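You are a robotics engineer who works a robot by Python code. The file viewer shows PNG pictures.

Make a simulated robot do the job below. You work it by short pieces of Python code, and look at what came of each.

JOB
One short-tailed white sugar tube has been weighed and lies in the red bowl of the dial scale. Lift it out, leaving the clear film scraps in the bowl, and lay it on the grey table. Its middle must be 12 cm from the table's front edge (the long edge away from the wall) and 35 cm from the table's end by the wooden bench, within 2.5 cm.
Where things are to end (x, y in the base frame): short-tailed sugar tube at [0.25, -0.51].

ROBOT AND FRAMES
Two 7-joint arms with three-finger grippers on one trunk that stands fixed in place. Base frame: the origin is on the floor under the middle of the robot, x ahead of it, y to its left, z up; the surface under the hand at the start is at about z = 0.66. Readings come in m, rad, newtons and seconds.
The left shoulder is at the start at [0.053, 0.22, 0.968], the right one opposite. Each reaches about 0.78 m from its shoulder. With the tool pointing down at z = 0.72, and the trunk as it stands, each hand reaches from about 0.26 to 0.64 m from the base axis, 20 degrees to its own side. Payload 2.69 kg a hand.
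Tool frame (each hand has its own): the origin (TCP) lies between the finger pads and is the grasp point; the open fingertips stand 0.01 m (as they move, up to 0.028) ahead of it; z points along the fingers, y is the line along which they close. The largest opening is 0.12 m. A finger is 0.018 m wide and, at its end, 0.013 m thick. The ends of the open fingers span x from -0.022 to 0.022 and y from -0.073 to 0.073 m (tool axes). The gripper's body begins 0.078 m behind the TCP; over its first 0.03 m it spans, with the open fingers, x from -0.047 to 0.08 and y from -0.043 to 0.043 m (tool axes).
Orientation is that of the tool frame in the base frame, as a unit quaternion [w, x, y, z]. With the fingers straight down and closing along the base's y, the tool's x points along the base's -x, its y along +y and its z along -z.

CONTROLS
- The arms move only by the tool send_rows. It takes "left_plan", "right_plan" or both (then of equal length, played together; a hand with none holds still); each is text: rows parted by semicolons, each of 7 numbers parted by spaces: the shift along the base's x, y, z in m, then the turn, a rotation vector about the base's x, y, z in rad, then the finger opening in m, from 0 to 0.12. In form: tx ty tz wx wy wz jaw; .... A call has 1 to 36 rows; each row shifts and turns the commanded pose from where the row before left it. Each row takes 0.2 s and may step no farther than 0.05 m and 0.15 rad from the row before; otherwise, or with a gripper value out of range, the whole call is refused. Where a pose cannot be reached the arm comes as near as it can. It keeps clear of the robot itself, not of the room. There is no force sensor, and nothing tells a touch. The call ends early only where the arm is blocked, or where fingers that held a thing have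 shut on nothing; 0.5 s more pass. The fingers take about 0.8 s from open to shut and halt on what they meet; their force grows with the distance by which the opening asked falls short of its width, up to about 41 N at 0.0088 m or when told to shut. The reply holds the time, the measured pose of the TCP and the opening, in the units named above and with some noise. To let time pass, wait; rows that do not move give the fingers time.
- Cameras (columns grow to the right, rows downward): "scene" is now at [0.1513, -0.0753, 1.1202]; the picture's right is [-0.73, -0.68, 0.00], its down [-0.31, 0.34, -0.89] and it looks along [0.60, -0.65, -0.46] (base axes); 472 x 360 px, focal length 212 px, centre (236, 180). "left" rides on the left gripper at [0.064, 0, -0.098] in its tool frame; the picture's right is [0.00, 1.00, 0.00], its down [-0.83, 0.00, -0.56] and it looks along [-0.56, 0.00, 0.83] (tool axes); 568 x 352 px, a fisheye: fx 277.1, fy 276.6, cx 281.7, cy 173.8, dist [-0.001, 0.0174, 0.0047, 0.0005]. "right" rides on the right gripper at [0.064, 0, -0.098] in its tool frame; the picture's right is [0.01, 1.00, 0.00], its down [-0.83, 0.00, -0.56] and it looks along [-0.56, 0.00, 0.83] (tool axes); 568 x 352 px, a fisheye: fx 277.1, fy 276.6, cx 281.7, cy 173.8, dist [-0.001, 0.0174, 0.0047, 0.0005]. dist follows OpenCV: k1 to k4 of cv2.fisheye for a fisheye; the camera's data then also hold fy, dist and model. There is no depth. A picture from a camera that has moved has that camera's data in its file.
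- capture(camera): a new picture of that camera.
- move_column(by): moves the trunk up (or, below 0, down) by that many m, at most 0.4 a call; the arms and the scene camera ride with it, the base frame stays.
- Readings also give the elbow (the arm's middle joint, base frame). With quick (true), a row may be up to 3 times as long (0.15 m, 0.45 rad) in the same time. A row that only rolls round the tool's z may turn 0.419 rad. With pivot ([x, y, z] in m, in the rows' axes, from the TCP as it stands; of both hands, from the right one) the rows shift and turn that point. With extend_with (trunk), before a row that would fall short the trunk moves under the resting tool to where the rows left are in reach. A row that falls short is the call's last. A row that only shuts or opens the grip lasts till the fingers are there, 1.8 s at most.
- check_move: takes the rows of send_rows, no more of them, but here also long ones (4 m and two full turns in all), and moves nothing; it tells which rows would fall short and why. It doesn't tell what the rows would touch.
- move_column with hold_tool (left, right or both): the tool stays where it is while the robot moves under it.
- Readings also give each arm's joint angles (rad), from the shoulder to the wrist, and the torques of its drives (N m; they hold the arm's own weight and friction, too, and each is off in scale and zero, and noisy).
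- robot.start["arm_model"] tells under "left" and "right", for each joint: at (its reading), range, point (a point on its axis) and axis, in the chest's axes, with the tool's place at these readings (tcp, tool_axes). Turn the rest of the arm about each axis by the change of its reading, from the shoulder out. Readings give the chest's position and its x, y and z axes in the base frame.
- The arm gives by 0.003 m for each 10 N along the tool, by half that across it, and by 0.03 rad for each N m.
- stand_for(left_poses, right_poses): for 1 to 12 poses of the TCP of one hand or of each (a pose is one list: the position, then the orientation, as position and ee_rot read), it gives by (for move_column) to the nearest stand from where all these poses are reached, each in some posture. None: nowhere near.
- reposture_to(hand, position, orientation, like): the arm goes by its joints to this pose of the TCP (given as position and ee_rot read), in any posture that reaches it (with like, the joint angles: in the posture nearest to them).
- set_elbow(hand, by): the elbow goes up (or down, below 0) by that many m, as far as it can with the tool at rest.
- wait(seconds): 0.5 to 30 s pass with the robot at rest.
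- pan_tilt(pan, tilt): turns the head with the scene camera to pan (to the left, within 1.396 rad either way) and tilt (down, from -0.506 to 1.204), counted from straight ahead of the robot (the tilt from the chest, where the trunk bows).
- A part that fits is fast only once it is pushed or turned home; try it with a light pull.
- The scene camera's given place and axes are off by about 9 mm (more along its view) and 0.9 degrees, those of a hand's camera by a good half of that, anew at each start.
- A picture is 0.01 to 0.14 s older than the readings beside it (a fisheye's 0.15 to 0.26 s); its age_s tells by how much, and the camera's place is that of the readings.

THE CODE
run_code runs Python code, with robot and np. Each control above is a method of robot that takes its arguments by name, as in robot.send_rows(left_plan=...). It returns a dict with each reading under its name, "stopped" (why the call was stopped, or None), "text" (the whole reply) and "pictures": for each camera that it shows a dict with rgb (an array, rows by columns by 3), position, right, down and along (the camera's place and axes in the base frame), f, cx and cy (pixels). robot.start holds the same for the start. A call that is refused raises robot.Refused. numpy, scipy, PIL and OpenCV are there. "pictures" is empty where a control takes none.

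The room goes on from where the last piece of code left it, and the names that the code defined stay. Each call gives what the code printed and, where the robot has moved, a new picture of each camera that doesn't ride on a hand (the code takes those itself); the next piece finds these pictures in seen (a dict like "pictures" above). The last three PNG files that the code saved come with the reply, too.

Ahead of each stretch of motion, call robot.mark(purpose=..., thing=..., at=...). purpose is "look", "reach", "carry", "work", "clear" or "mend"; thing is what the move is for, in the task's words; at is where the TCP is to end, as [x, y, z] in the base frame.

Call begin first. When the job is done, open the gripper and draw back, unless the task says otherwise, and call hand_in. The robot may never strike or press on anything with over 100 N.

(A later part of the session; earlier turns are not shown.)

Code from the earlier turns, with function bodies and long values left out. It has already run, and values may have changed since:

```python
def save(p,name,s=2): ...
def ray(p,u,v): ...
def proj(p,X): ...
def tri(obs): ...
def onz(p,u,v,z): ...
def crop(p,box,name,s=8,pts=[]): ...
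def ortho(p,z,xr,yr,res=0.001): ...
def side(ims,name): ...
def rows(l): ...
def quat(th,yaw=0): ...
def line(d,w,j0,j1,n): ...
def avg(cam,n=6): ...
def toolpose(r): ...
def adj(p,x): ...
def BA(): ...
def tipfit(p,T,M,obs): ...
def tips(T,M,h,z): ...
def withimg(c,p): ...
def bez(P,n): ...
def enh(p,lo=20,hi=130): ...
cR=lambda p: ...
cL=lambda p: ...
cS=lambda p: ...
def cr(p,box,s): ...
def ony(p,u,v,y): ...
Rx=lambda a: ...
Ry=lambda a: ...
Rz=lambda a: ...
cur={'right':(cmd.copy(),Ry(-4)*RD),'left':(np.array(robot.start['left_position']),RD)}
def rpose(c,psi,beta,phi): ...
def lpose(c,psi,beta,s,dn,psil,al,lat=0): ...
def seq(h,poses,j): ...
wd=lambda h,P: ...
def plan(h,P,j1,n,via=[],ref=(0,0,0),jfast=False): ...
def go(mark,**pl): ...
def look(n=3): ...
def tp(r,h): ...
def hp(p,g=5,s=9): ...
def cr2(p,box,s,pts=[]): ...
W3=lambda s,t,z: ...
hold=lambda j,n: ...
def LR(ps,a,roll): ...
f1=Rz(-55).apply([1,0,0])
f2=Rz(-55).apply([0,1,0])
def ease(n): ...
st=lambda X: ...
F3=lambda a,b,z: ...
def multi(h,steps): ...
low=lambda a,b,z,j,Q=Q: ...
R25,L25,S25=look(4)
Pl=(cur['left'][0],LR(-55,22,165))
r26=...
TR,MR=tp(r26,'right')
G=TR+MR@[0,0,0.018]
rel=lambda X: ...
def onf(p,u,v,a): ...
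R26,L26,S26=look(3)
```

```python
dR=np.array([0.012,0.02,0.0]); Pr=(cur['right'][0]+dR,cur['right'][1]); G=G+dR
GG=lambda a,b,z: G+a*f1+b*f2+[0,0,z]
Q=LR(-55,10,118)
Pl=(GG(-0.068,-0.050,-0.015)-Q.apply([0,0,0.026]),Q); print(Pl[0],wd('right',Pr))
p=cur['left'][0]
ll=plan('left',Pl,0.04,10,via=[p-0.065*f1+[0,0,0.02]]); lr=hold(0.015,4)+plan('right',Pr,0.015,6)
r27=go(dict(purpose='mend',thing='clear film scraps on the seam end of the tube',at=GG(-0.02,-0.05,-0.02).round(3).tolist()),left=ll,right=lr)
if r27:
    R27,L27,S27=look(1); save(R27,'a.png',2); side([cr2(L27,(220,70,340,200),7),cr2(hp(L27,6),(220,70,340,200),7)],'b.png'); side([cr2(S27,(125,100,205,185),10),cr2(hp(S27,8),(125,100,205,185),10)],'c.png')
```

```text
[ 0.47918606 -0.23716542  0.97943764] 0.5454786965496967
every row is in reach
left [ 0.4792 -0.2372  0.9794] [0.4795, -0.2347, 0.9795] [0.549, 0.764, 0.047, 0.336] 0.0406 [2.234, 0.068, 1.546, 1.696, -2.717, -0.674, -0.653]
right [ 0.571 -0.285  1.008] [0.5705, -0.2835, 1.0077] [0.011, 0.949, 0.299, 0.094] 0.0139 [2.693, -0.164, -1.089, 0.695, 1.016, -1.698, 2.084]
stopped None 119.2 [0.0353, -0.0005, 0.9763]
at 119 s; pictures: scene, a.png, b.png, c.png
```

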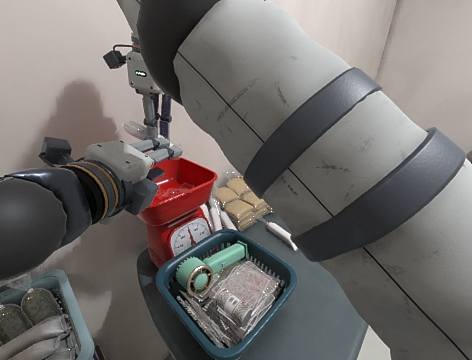

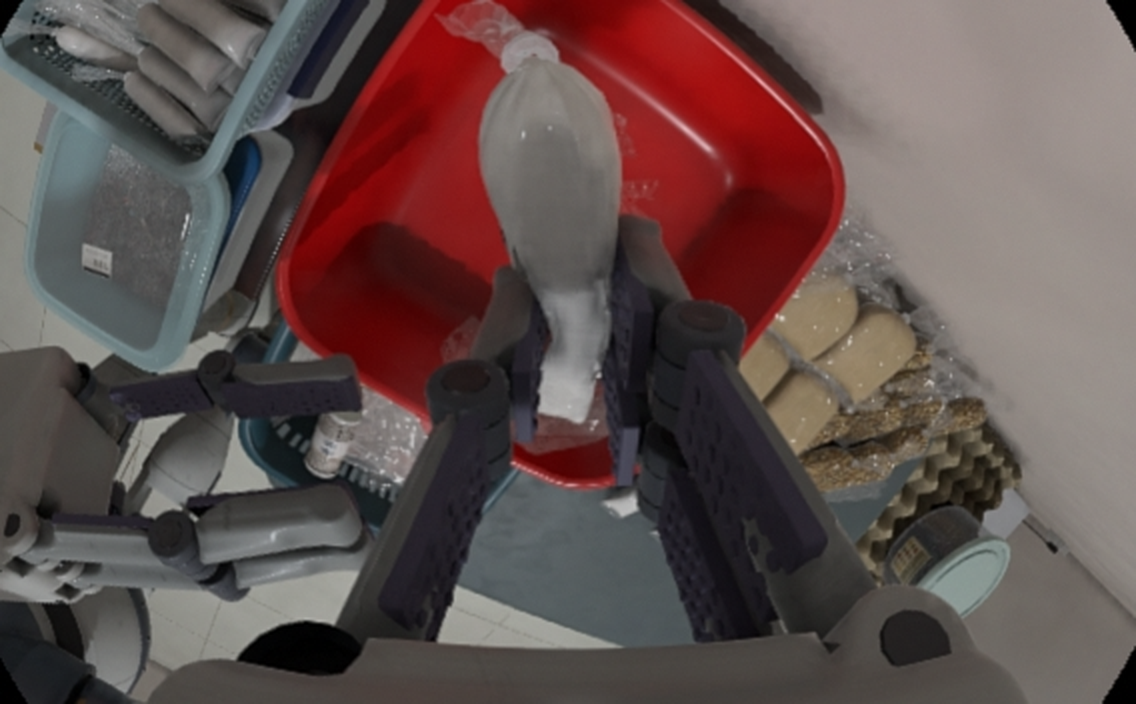

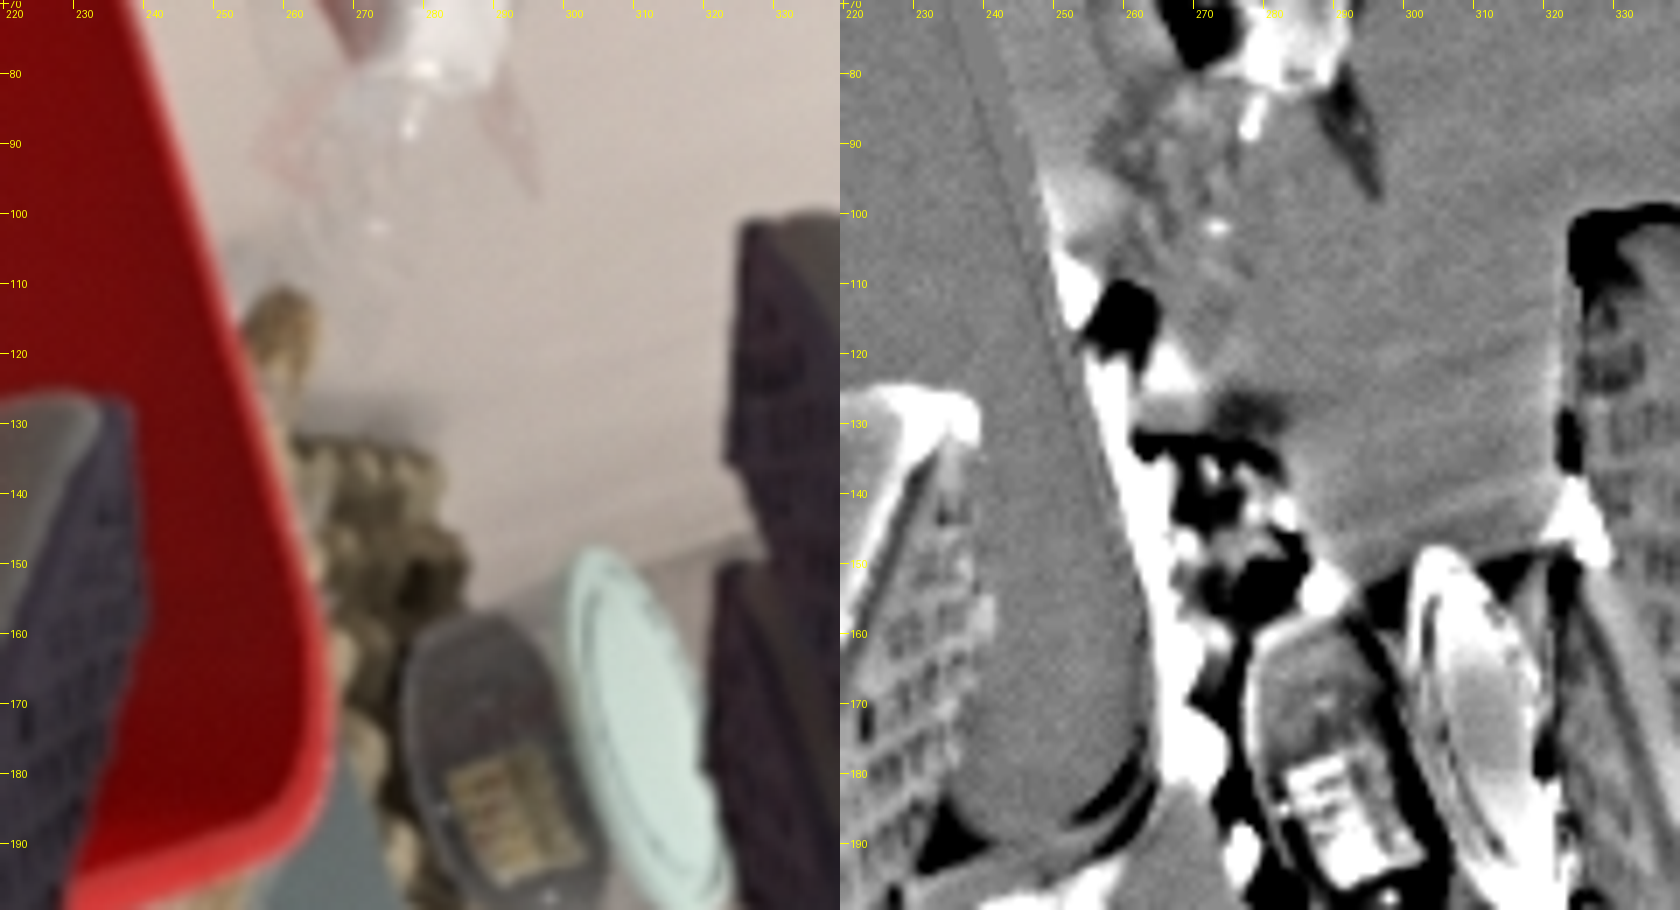

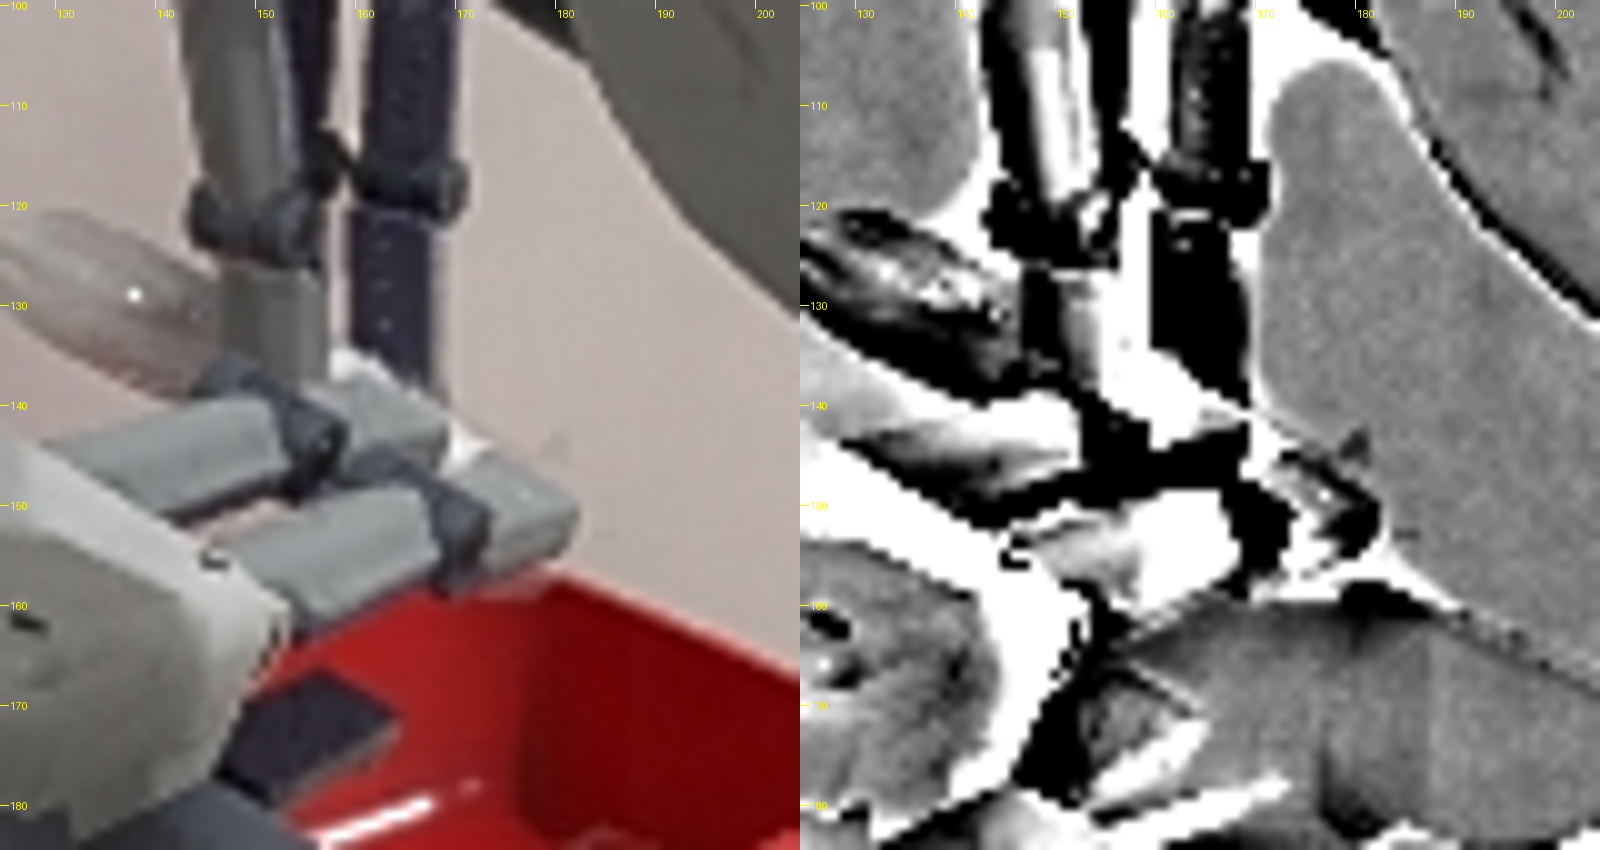

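```python
R27,L27,S27=look(4)
TL,ML=tp(r27,'left'); TR2,MR2=tp(r27,'right'); sh=TR2-TR
def mv(p): q=dict(p); q['position']=p['position']+sh; return q
lt=lambda X:(ML.T@(X-TL)).round(4)
for nm,o in dict(s1=[(L27,271,80),(mv(S26),176,150),(mv(L26),489,193)],s2=[(L27,288,82),(R27,292,209),(mv(S26),187,147),(mv(L26),498,185)],far=[(L27,296,98),(mv(S25),193,147)],wing=[(L27,273,122),(mv(L26),490,216)]).items():
    X,e=tri(o); print(nm,rel(X),lt(X),e)
print('r fingers',[lt(TR2+MR2@p) for p in ([-0.009,-0.02,0.026],[-0.022,0.007,0.026],[-0.022,0.007,0.0],[-0.022,0.007,-0.025])])
grid=[TL+ML@[x,0,z] for x in (-0.009,0.009) for z in (0.06,0.08,0.10,0.12)]
side([cr2(L27,(235,20,325,140),8,grid),cr2(hp(L27,9),(235,20,325,140),8)],'a.png'); crop(enh(R27,10,140),(200,130,340,250),'b.png',7,grid)
```

```text
s1 [-0.0319 -0.0266 -0.0129] [ 0.0232 -0.0027  0.0631] [array([-2.8, -4. ]), array([ 1., -0.]), array([2.7, 2.4])]
s2 [-0.0069 -0.0417 -0.0143] [0.0112 0.0069 0.0879] [array([-3.5,  2.5]), array([-19.6,   1.4]), array([1.5, 0.2]), array([ -6.3, -24.6])]
far [-0.0105 -0.0529 -0.0117] [0.0022 0.0139 0.0839] [array([-1. ,  0.6]), array([-0. , -0.4])]
wing [-0.0272 -0.0545 -0.0305] [-0.0092 -0.0043  0.0707] [array([-5.4,  0.2]), array([ 5.3, -3.3])]
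r fingers [array([ 0.0432, -0.0089,  0.0733]), array([0.0338, 0.0011, 0.0999]), array([0.0415, 0.0251, 0.0935]), array([0.0488, 0.0482, 0.0874])]
at 122 s; pictures: a.png, b.png
```

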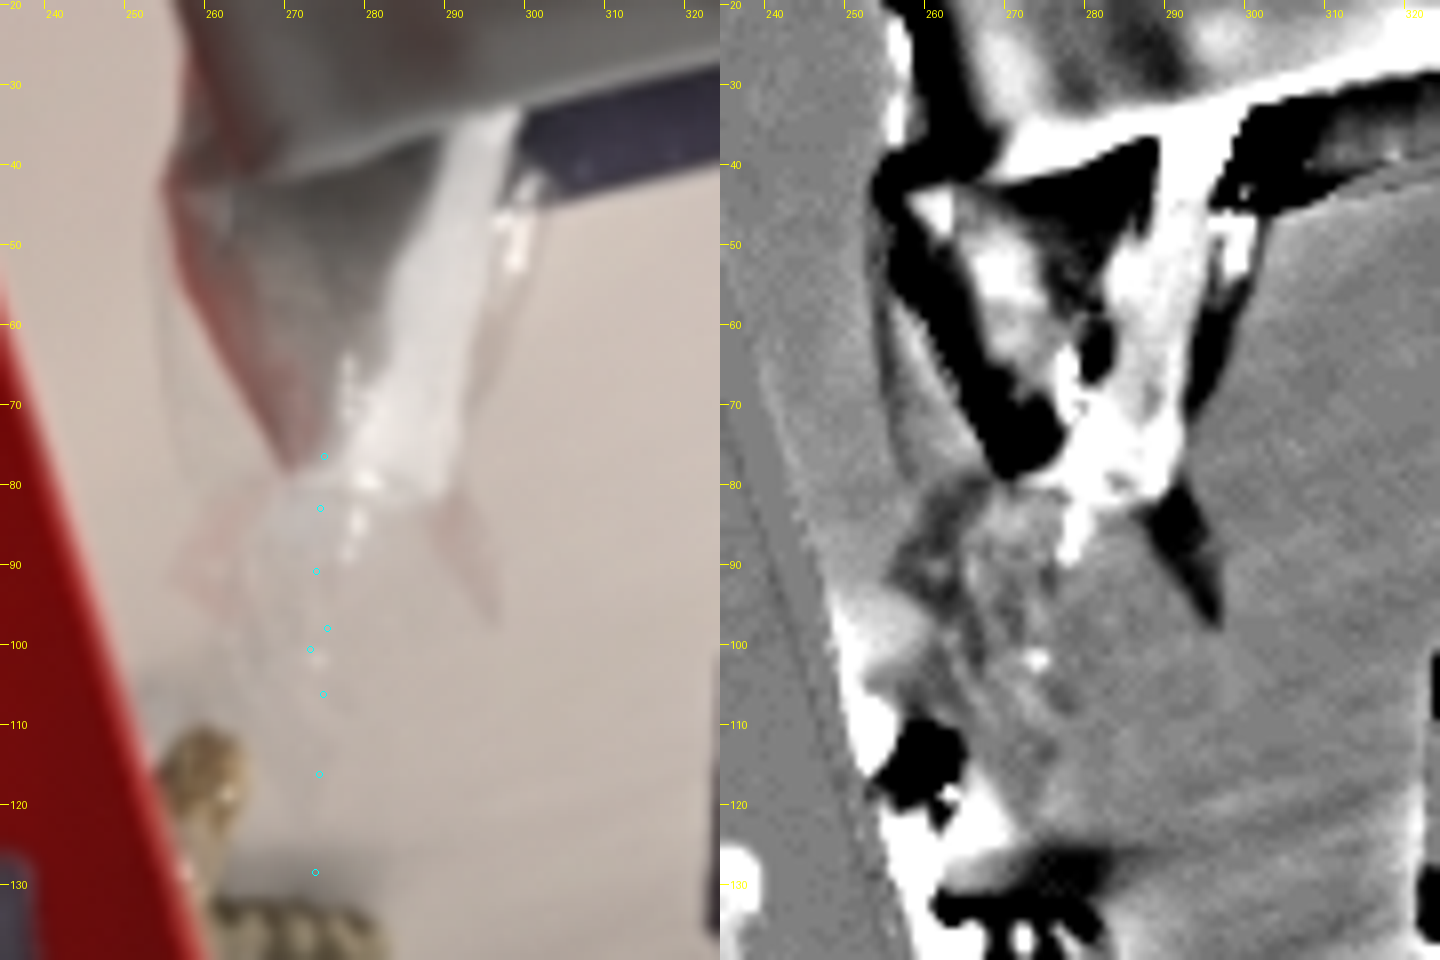

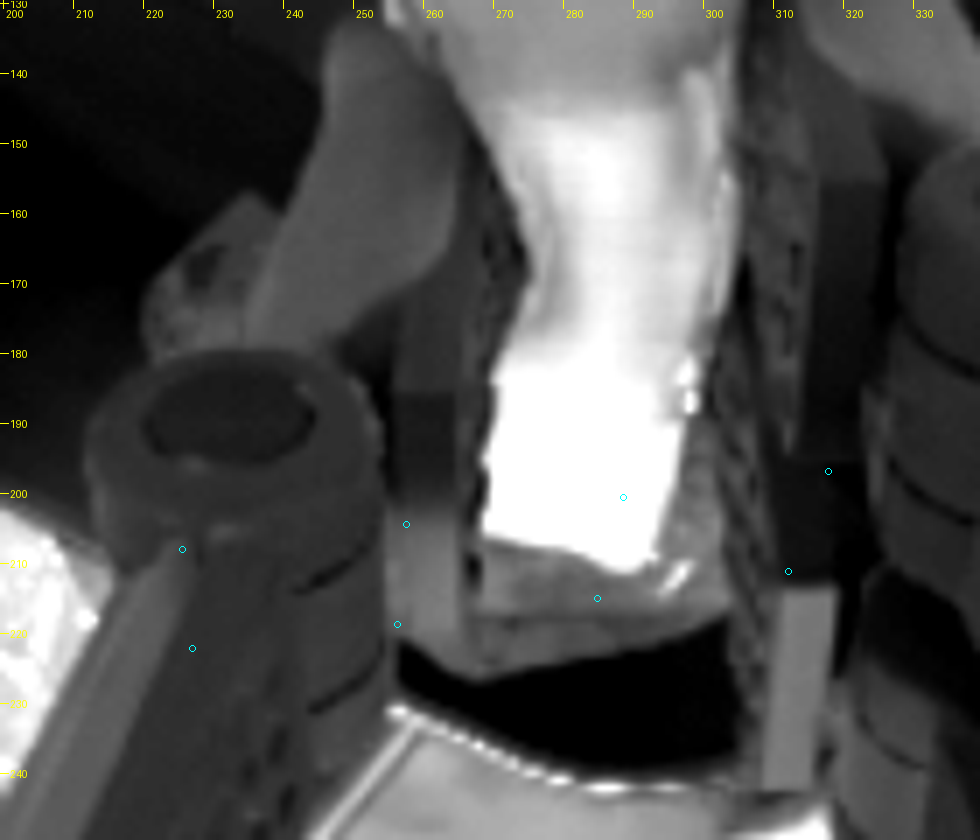

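```python
Q=cur['left'][1]
Pl=(TL+ML@[-0.005,-0.003,0.078]+[0,-0.001,0],Q)
ll=plan('left',Pl,0.04,6)+[[0,0,0,0,0,0,0.0]]
r28=go(dict(purpose='mend',thing='clear film scraps on the seam end of the tube',at=Pl[0].round(3).tolist()),left=ll)
if r28:
    R28,L28,S28=look(1); crop(R28,(150,100,380,280),'a.png',5); crop(L28,(180,20,400,260),'b.png',4); side([cr2(S28,(125,100,205,185),10),cr2(hp(S28,8),(125,100,205,185),10)],'c.png')
```

```text
every row is in reach
left [ 0.5206 -0.2997  0.9612] [0.5204, -0.299, 0.9624] [0.548, 0.765, 0.046, 0.336] 0.0013 [2.206, -0.176, 1.487, 1.269, -2.69, -0.483, -0.702]
right [ 0.571 -0.285  1.008] [0.5706, -0.2835, 1.0075] [0.01, 0.949, 0.299, 0.095] 0.0139 [2.693, -0.164, -1.089, 0.696, 1.018, -1.696, 2.084]
stopped None 126.3 [0.0353, -0.0004, 0.9763]
at 126 s; pictures: scene, a.png, b.png, c.png
```

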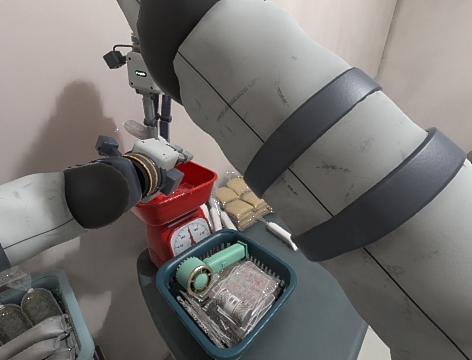

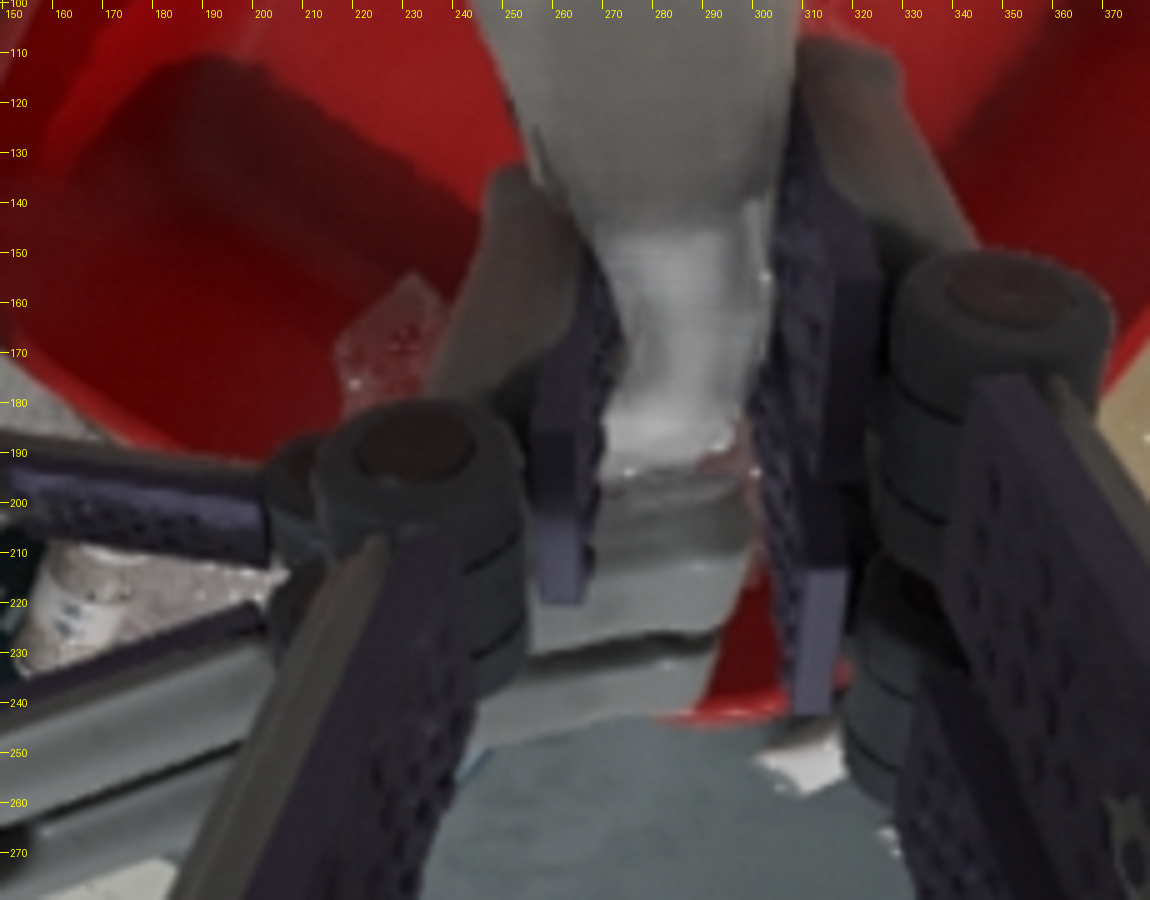

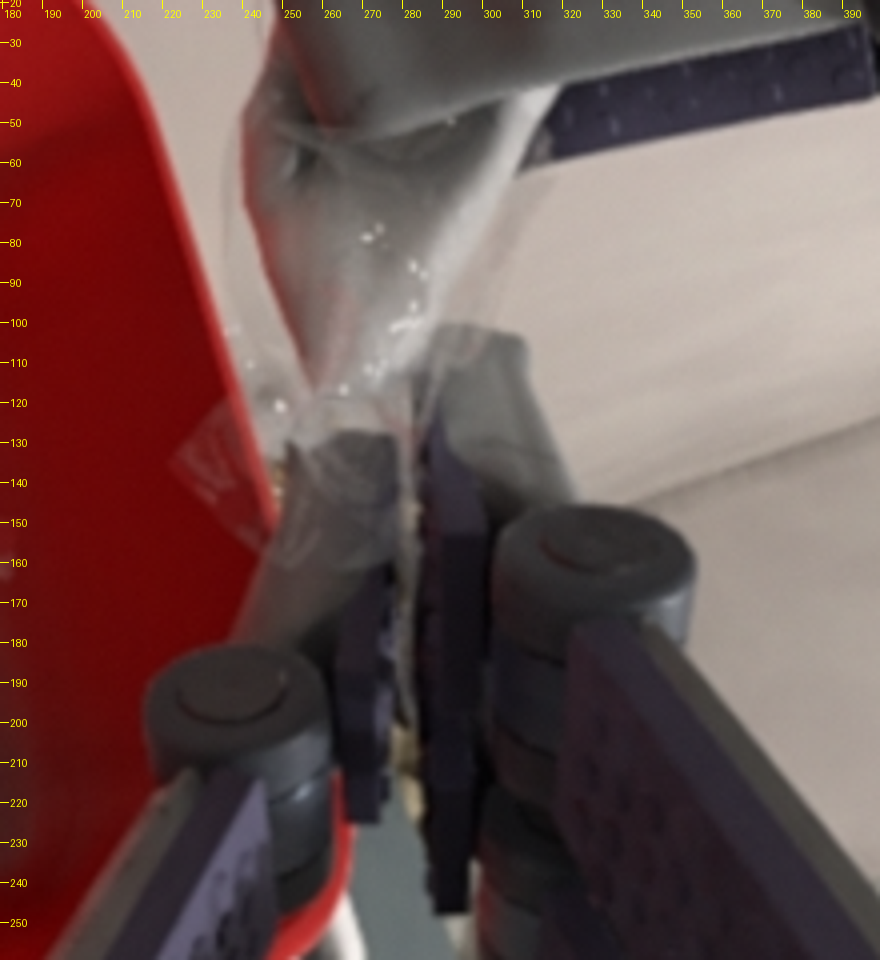

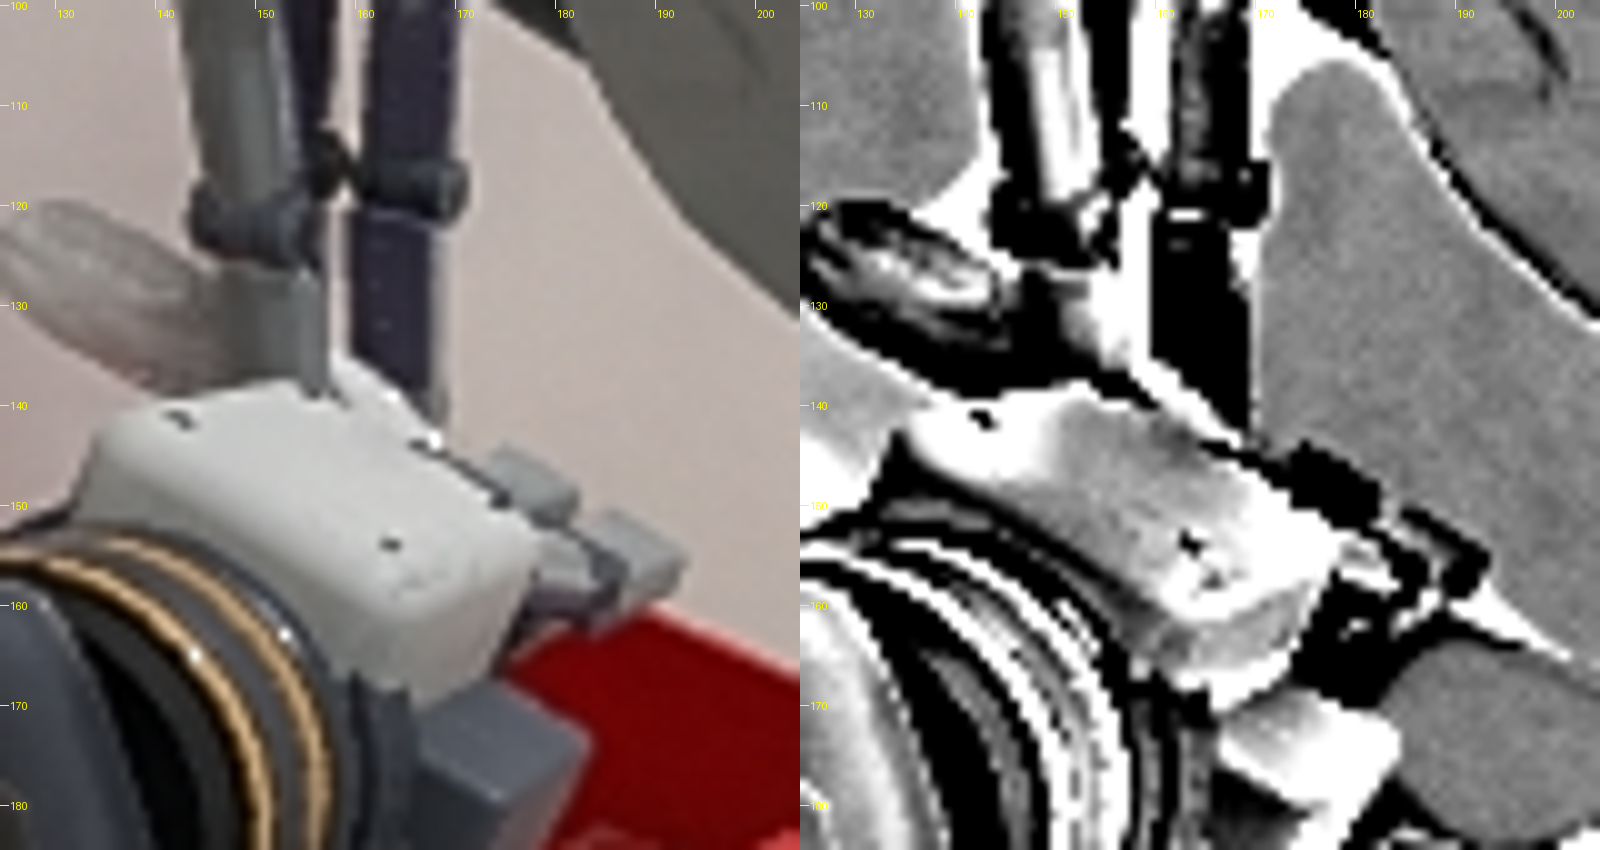

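```python
ax=cur['left'][1].apply([1,0,0]); print(ax)
Pl=(cur['left'][0]-0.012*ax,cur['left'][1]); Pr=(cur['right'][0]+0.016*ax,cur['right'][1])
r29=go(dict(purpose='mend',thing='clear film scraps on the seam end of the tube',at=Pl[0].round(3).tolist()),left=plan('left',Pl,0,8),right=plan('right',Pr,0.015,8))
if r29:
    R29,L29,S29=look(1); crop(R29,(150,0,380,280),'a.png',4); side([cr2(L29,(180,0,360,230),4),cr2(hp(L29,6),(180,0,360,230),4)],'b.png'); crop(S29,(105,90,225,200),'c.png',8)
```

```text
[0.77002793 0.4396583  0.46233923]
every row is in reach
left [ 0.5114 -0.305   0.9556] [0.5121, -0.3031, 0.9557] [0.548, 0.765, 0.047, 0.336] 0.0013 [2.189, -0.19, 1.496, 1.285, -2.723, -0.517, -0.684]
right [ 0.5833 -0.278   1.0154] [0.5823, -0.2784, 1.0145] [0.011, 0.949, 0.3, 0.094] 0.0135 [2.634, -0.056, -1.075, 0.407, 1.023, -1.777, 2.234]
stopped None 130.5 [0.0354, -0.0005, 0.9763]
at 131 s; pictures: scene, a.png, b.png, c.png
```

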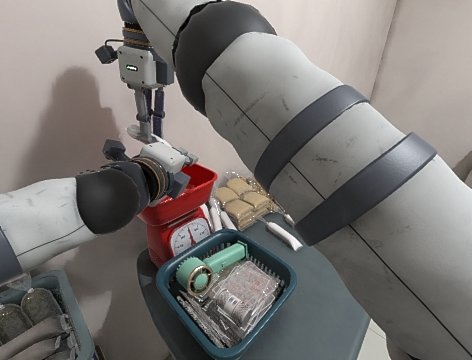

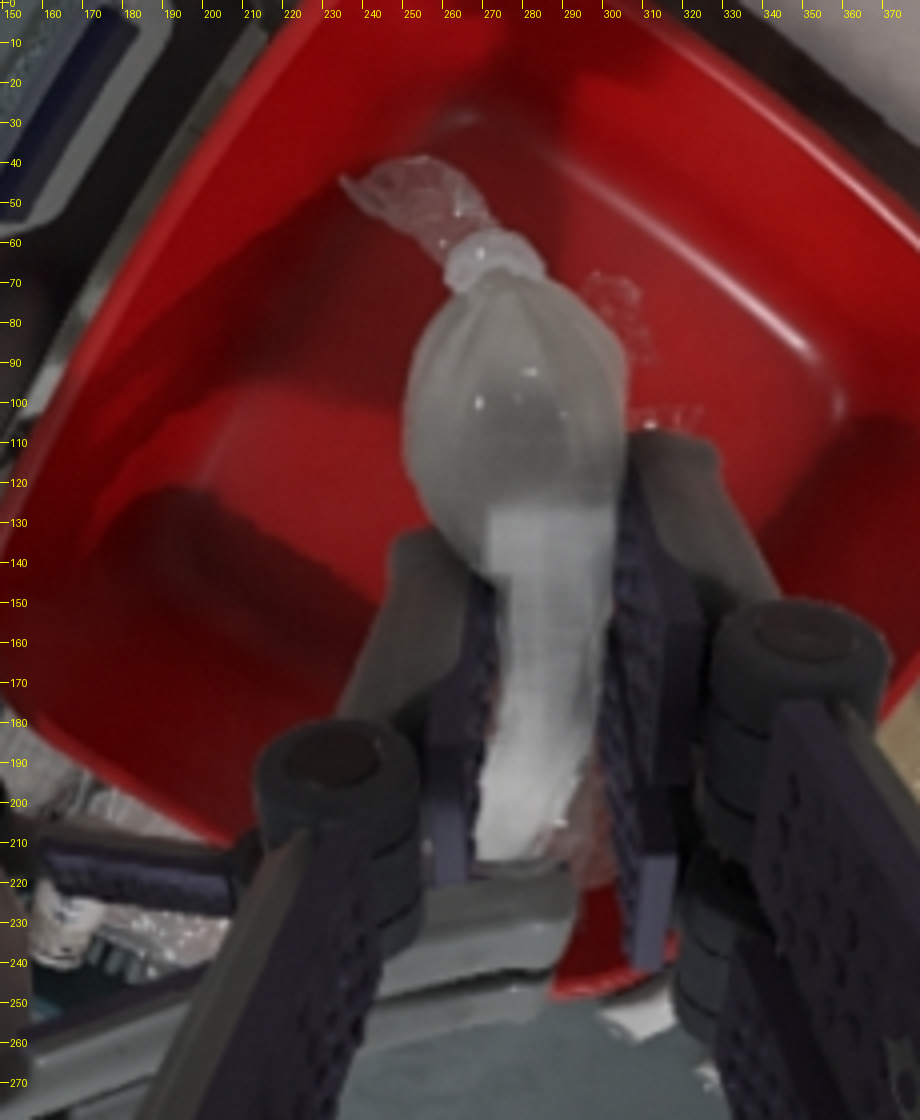

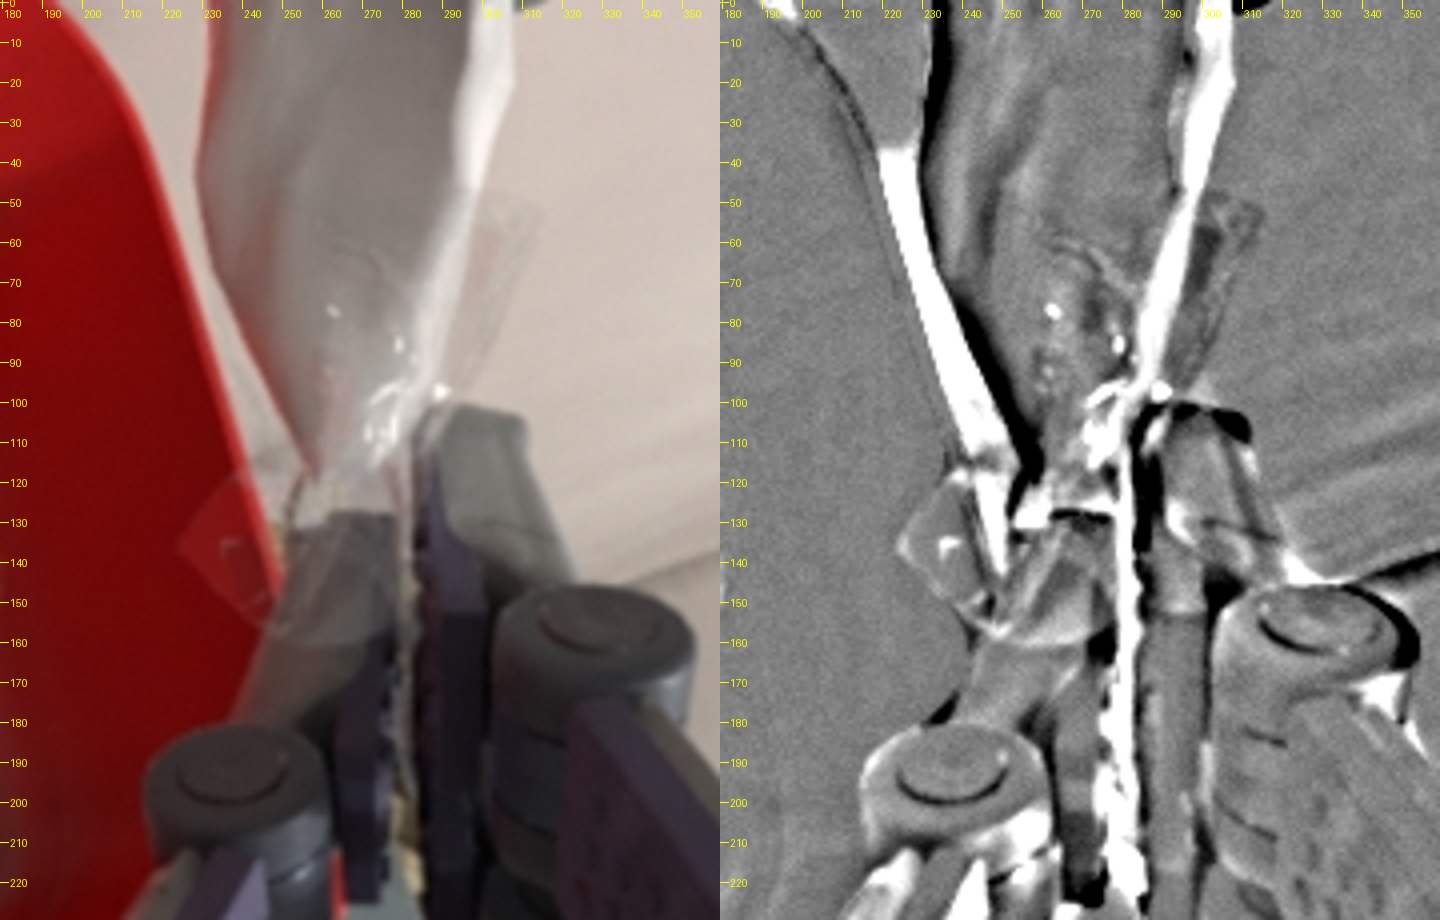

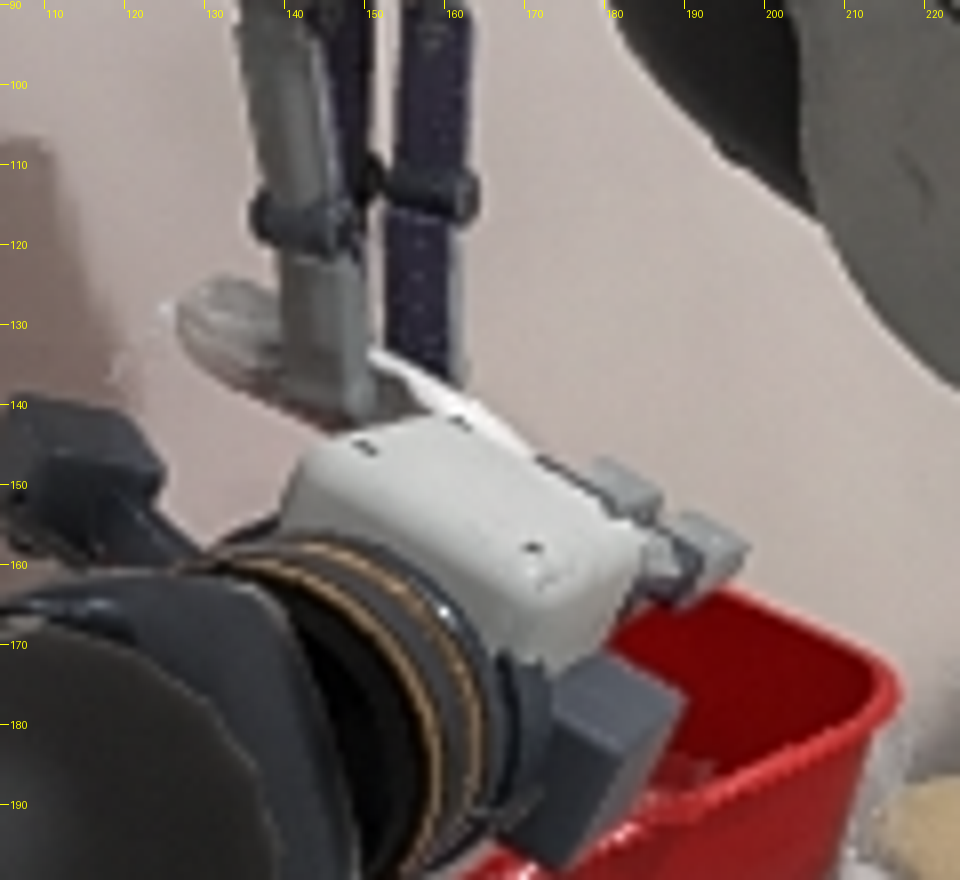

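```python
R30,L30,S30=look(4)
save(L30,'a.png',2); crop(hp(L30,7,15),(190,0,340,200),'b.png',6); crop(enh(R30,10,120),(170,30,380,260),'c.png',5)
```

```text
at 133 s; pictures: a.png, b.png, c.png
```

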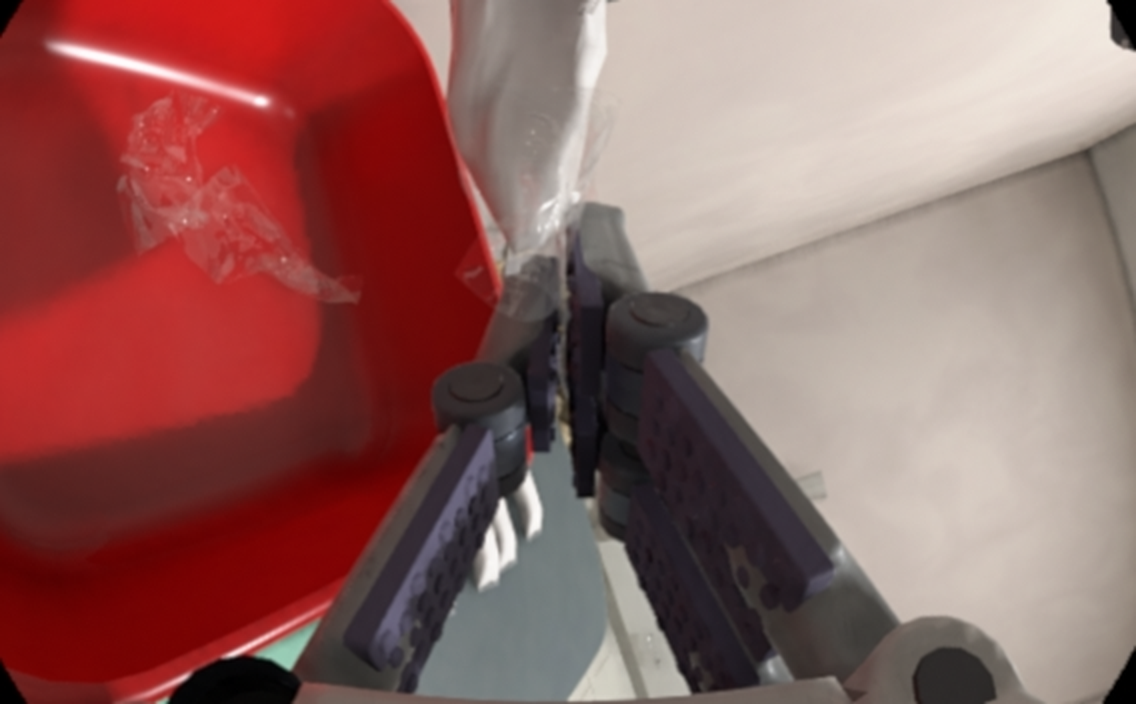

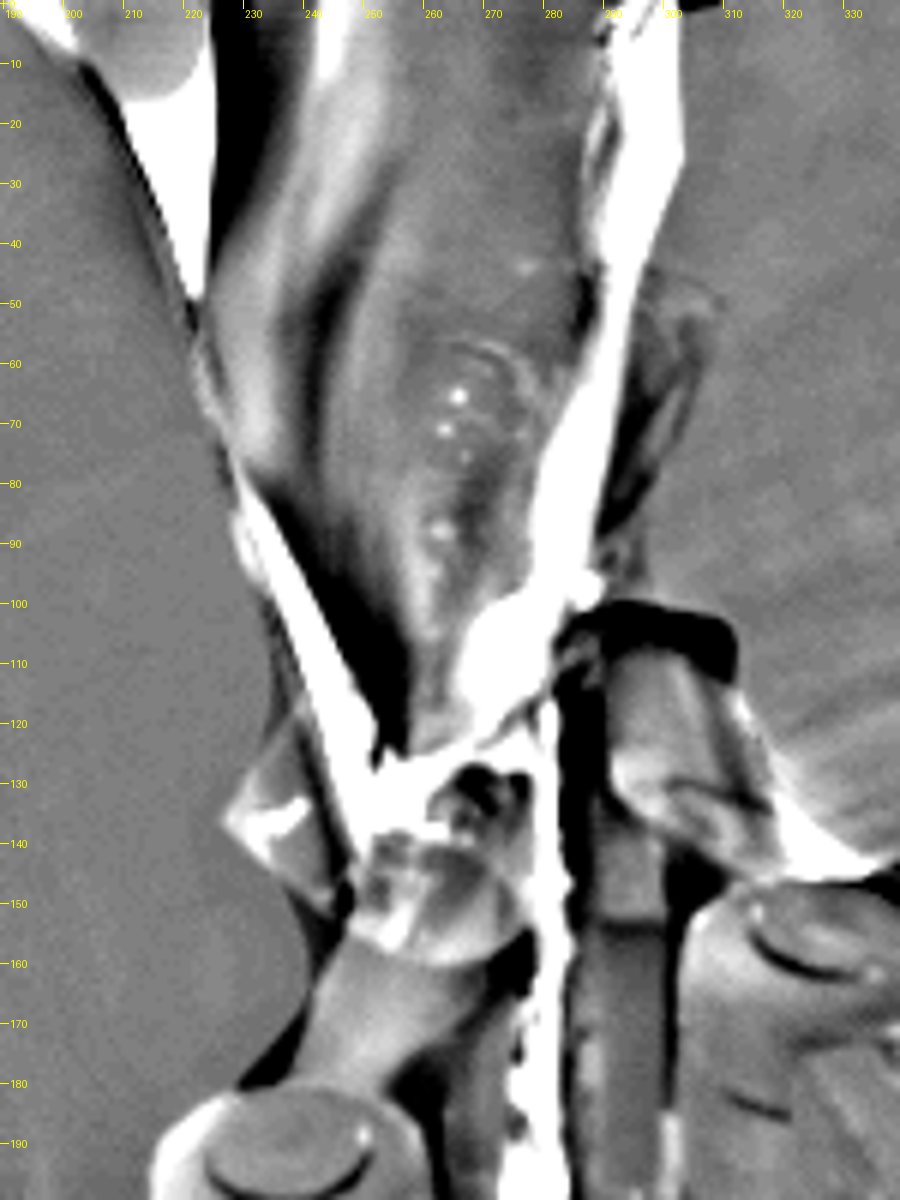

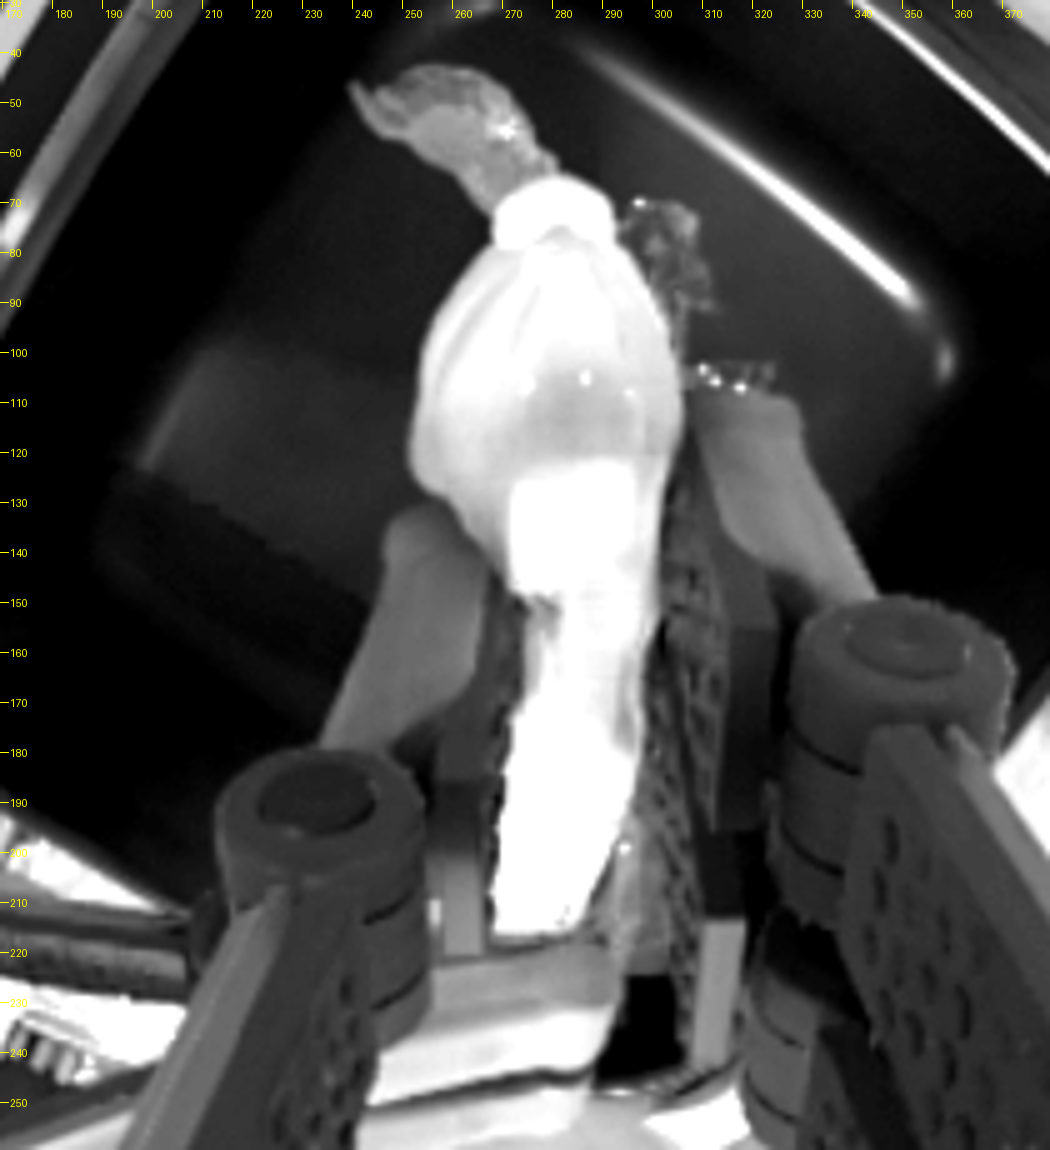

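```python
Pl=(cur['left'][0]-0.018*f2+[0,0,0.002],cur['left'][1])
ll=hold(0,1)+plan('left',Pl,0,3); lr=hold(0.006,4)
r31=go(dict(purpose='mend',thing='clear film scraps on the seam end of the tube',at=Pl[0].round(3).tolist()),left=ll,right=lr)
if r31:
    R31,L31,S31=look(1); crop(R31,(150,0,380,280),'a.png',4); side([cr2(L31,(180,0,360,230),4),cr2(hp(L31,6),(180,0,360,230),4)],'b.png'); crop(S31,(105,90,225,200),'c.png',8)
```

```text
every row is in reach
left [ 0.4966 -0.3153  0.9576] [0.4975, -0.3139, 0.9594] [0.547, 0.764, 0.048, 0.338] 0.0013 [2.194, -0.216, 1.506, 1.306, -2.733, -0.565, -0.667]
right [ 0.5833 -0.278   1.0154] [0.5818, -0.2788, 1.0147] [0.011, 0.949, 0.299, 0.094] 0.0058 [2.634, -0.054, -1.077, 0.408, 1.023, -1.777, 2.232]
stopped None 136.6 [0.0352, -0.0004, 0.9763]
at 137 s; pictures: scene, a.png, b.png, c.png
```

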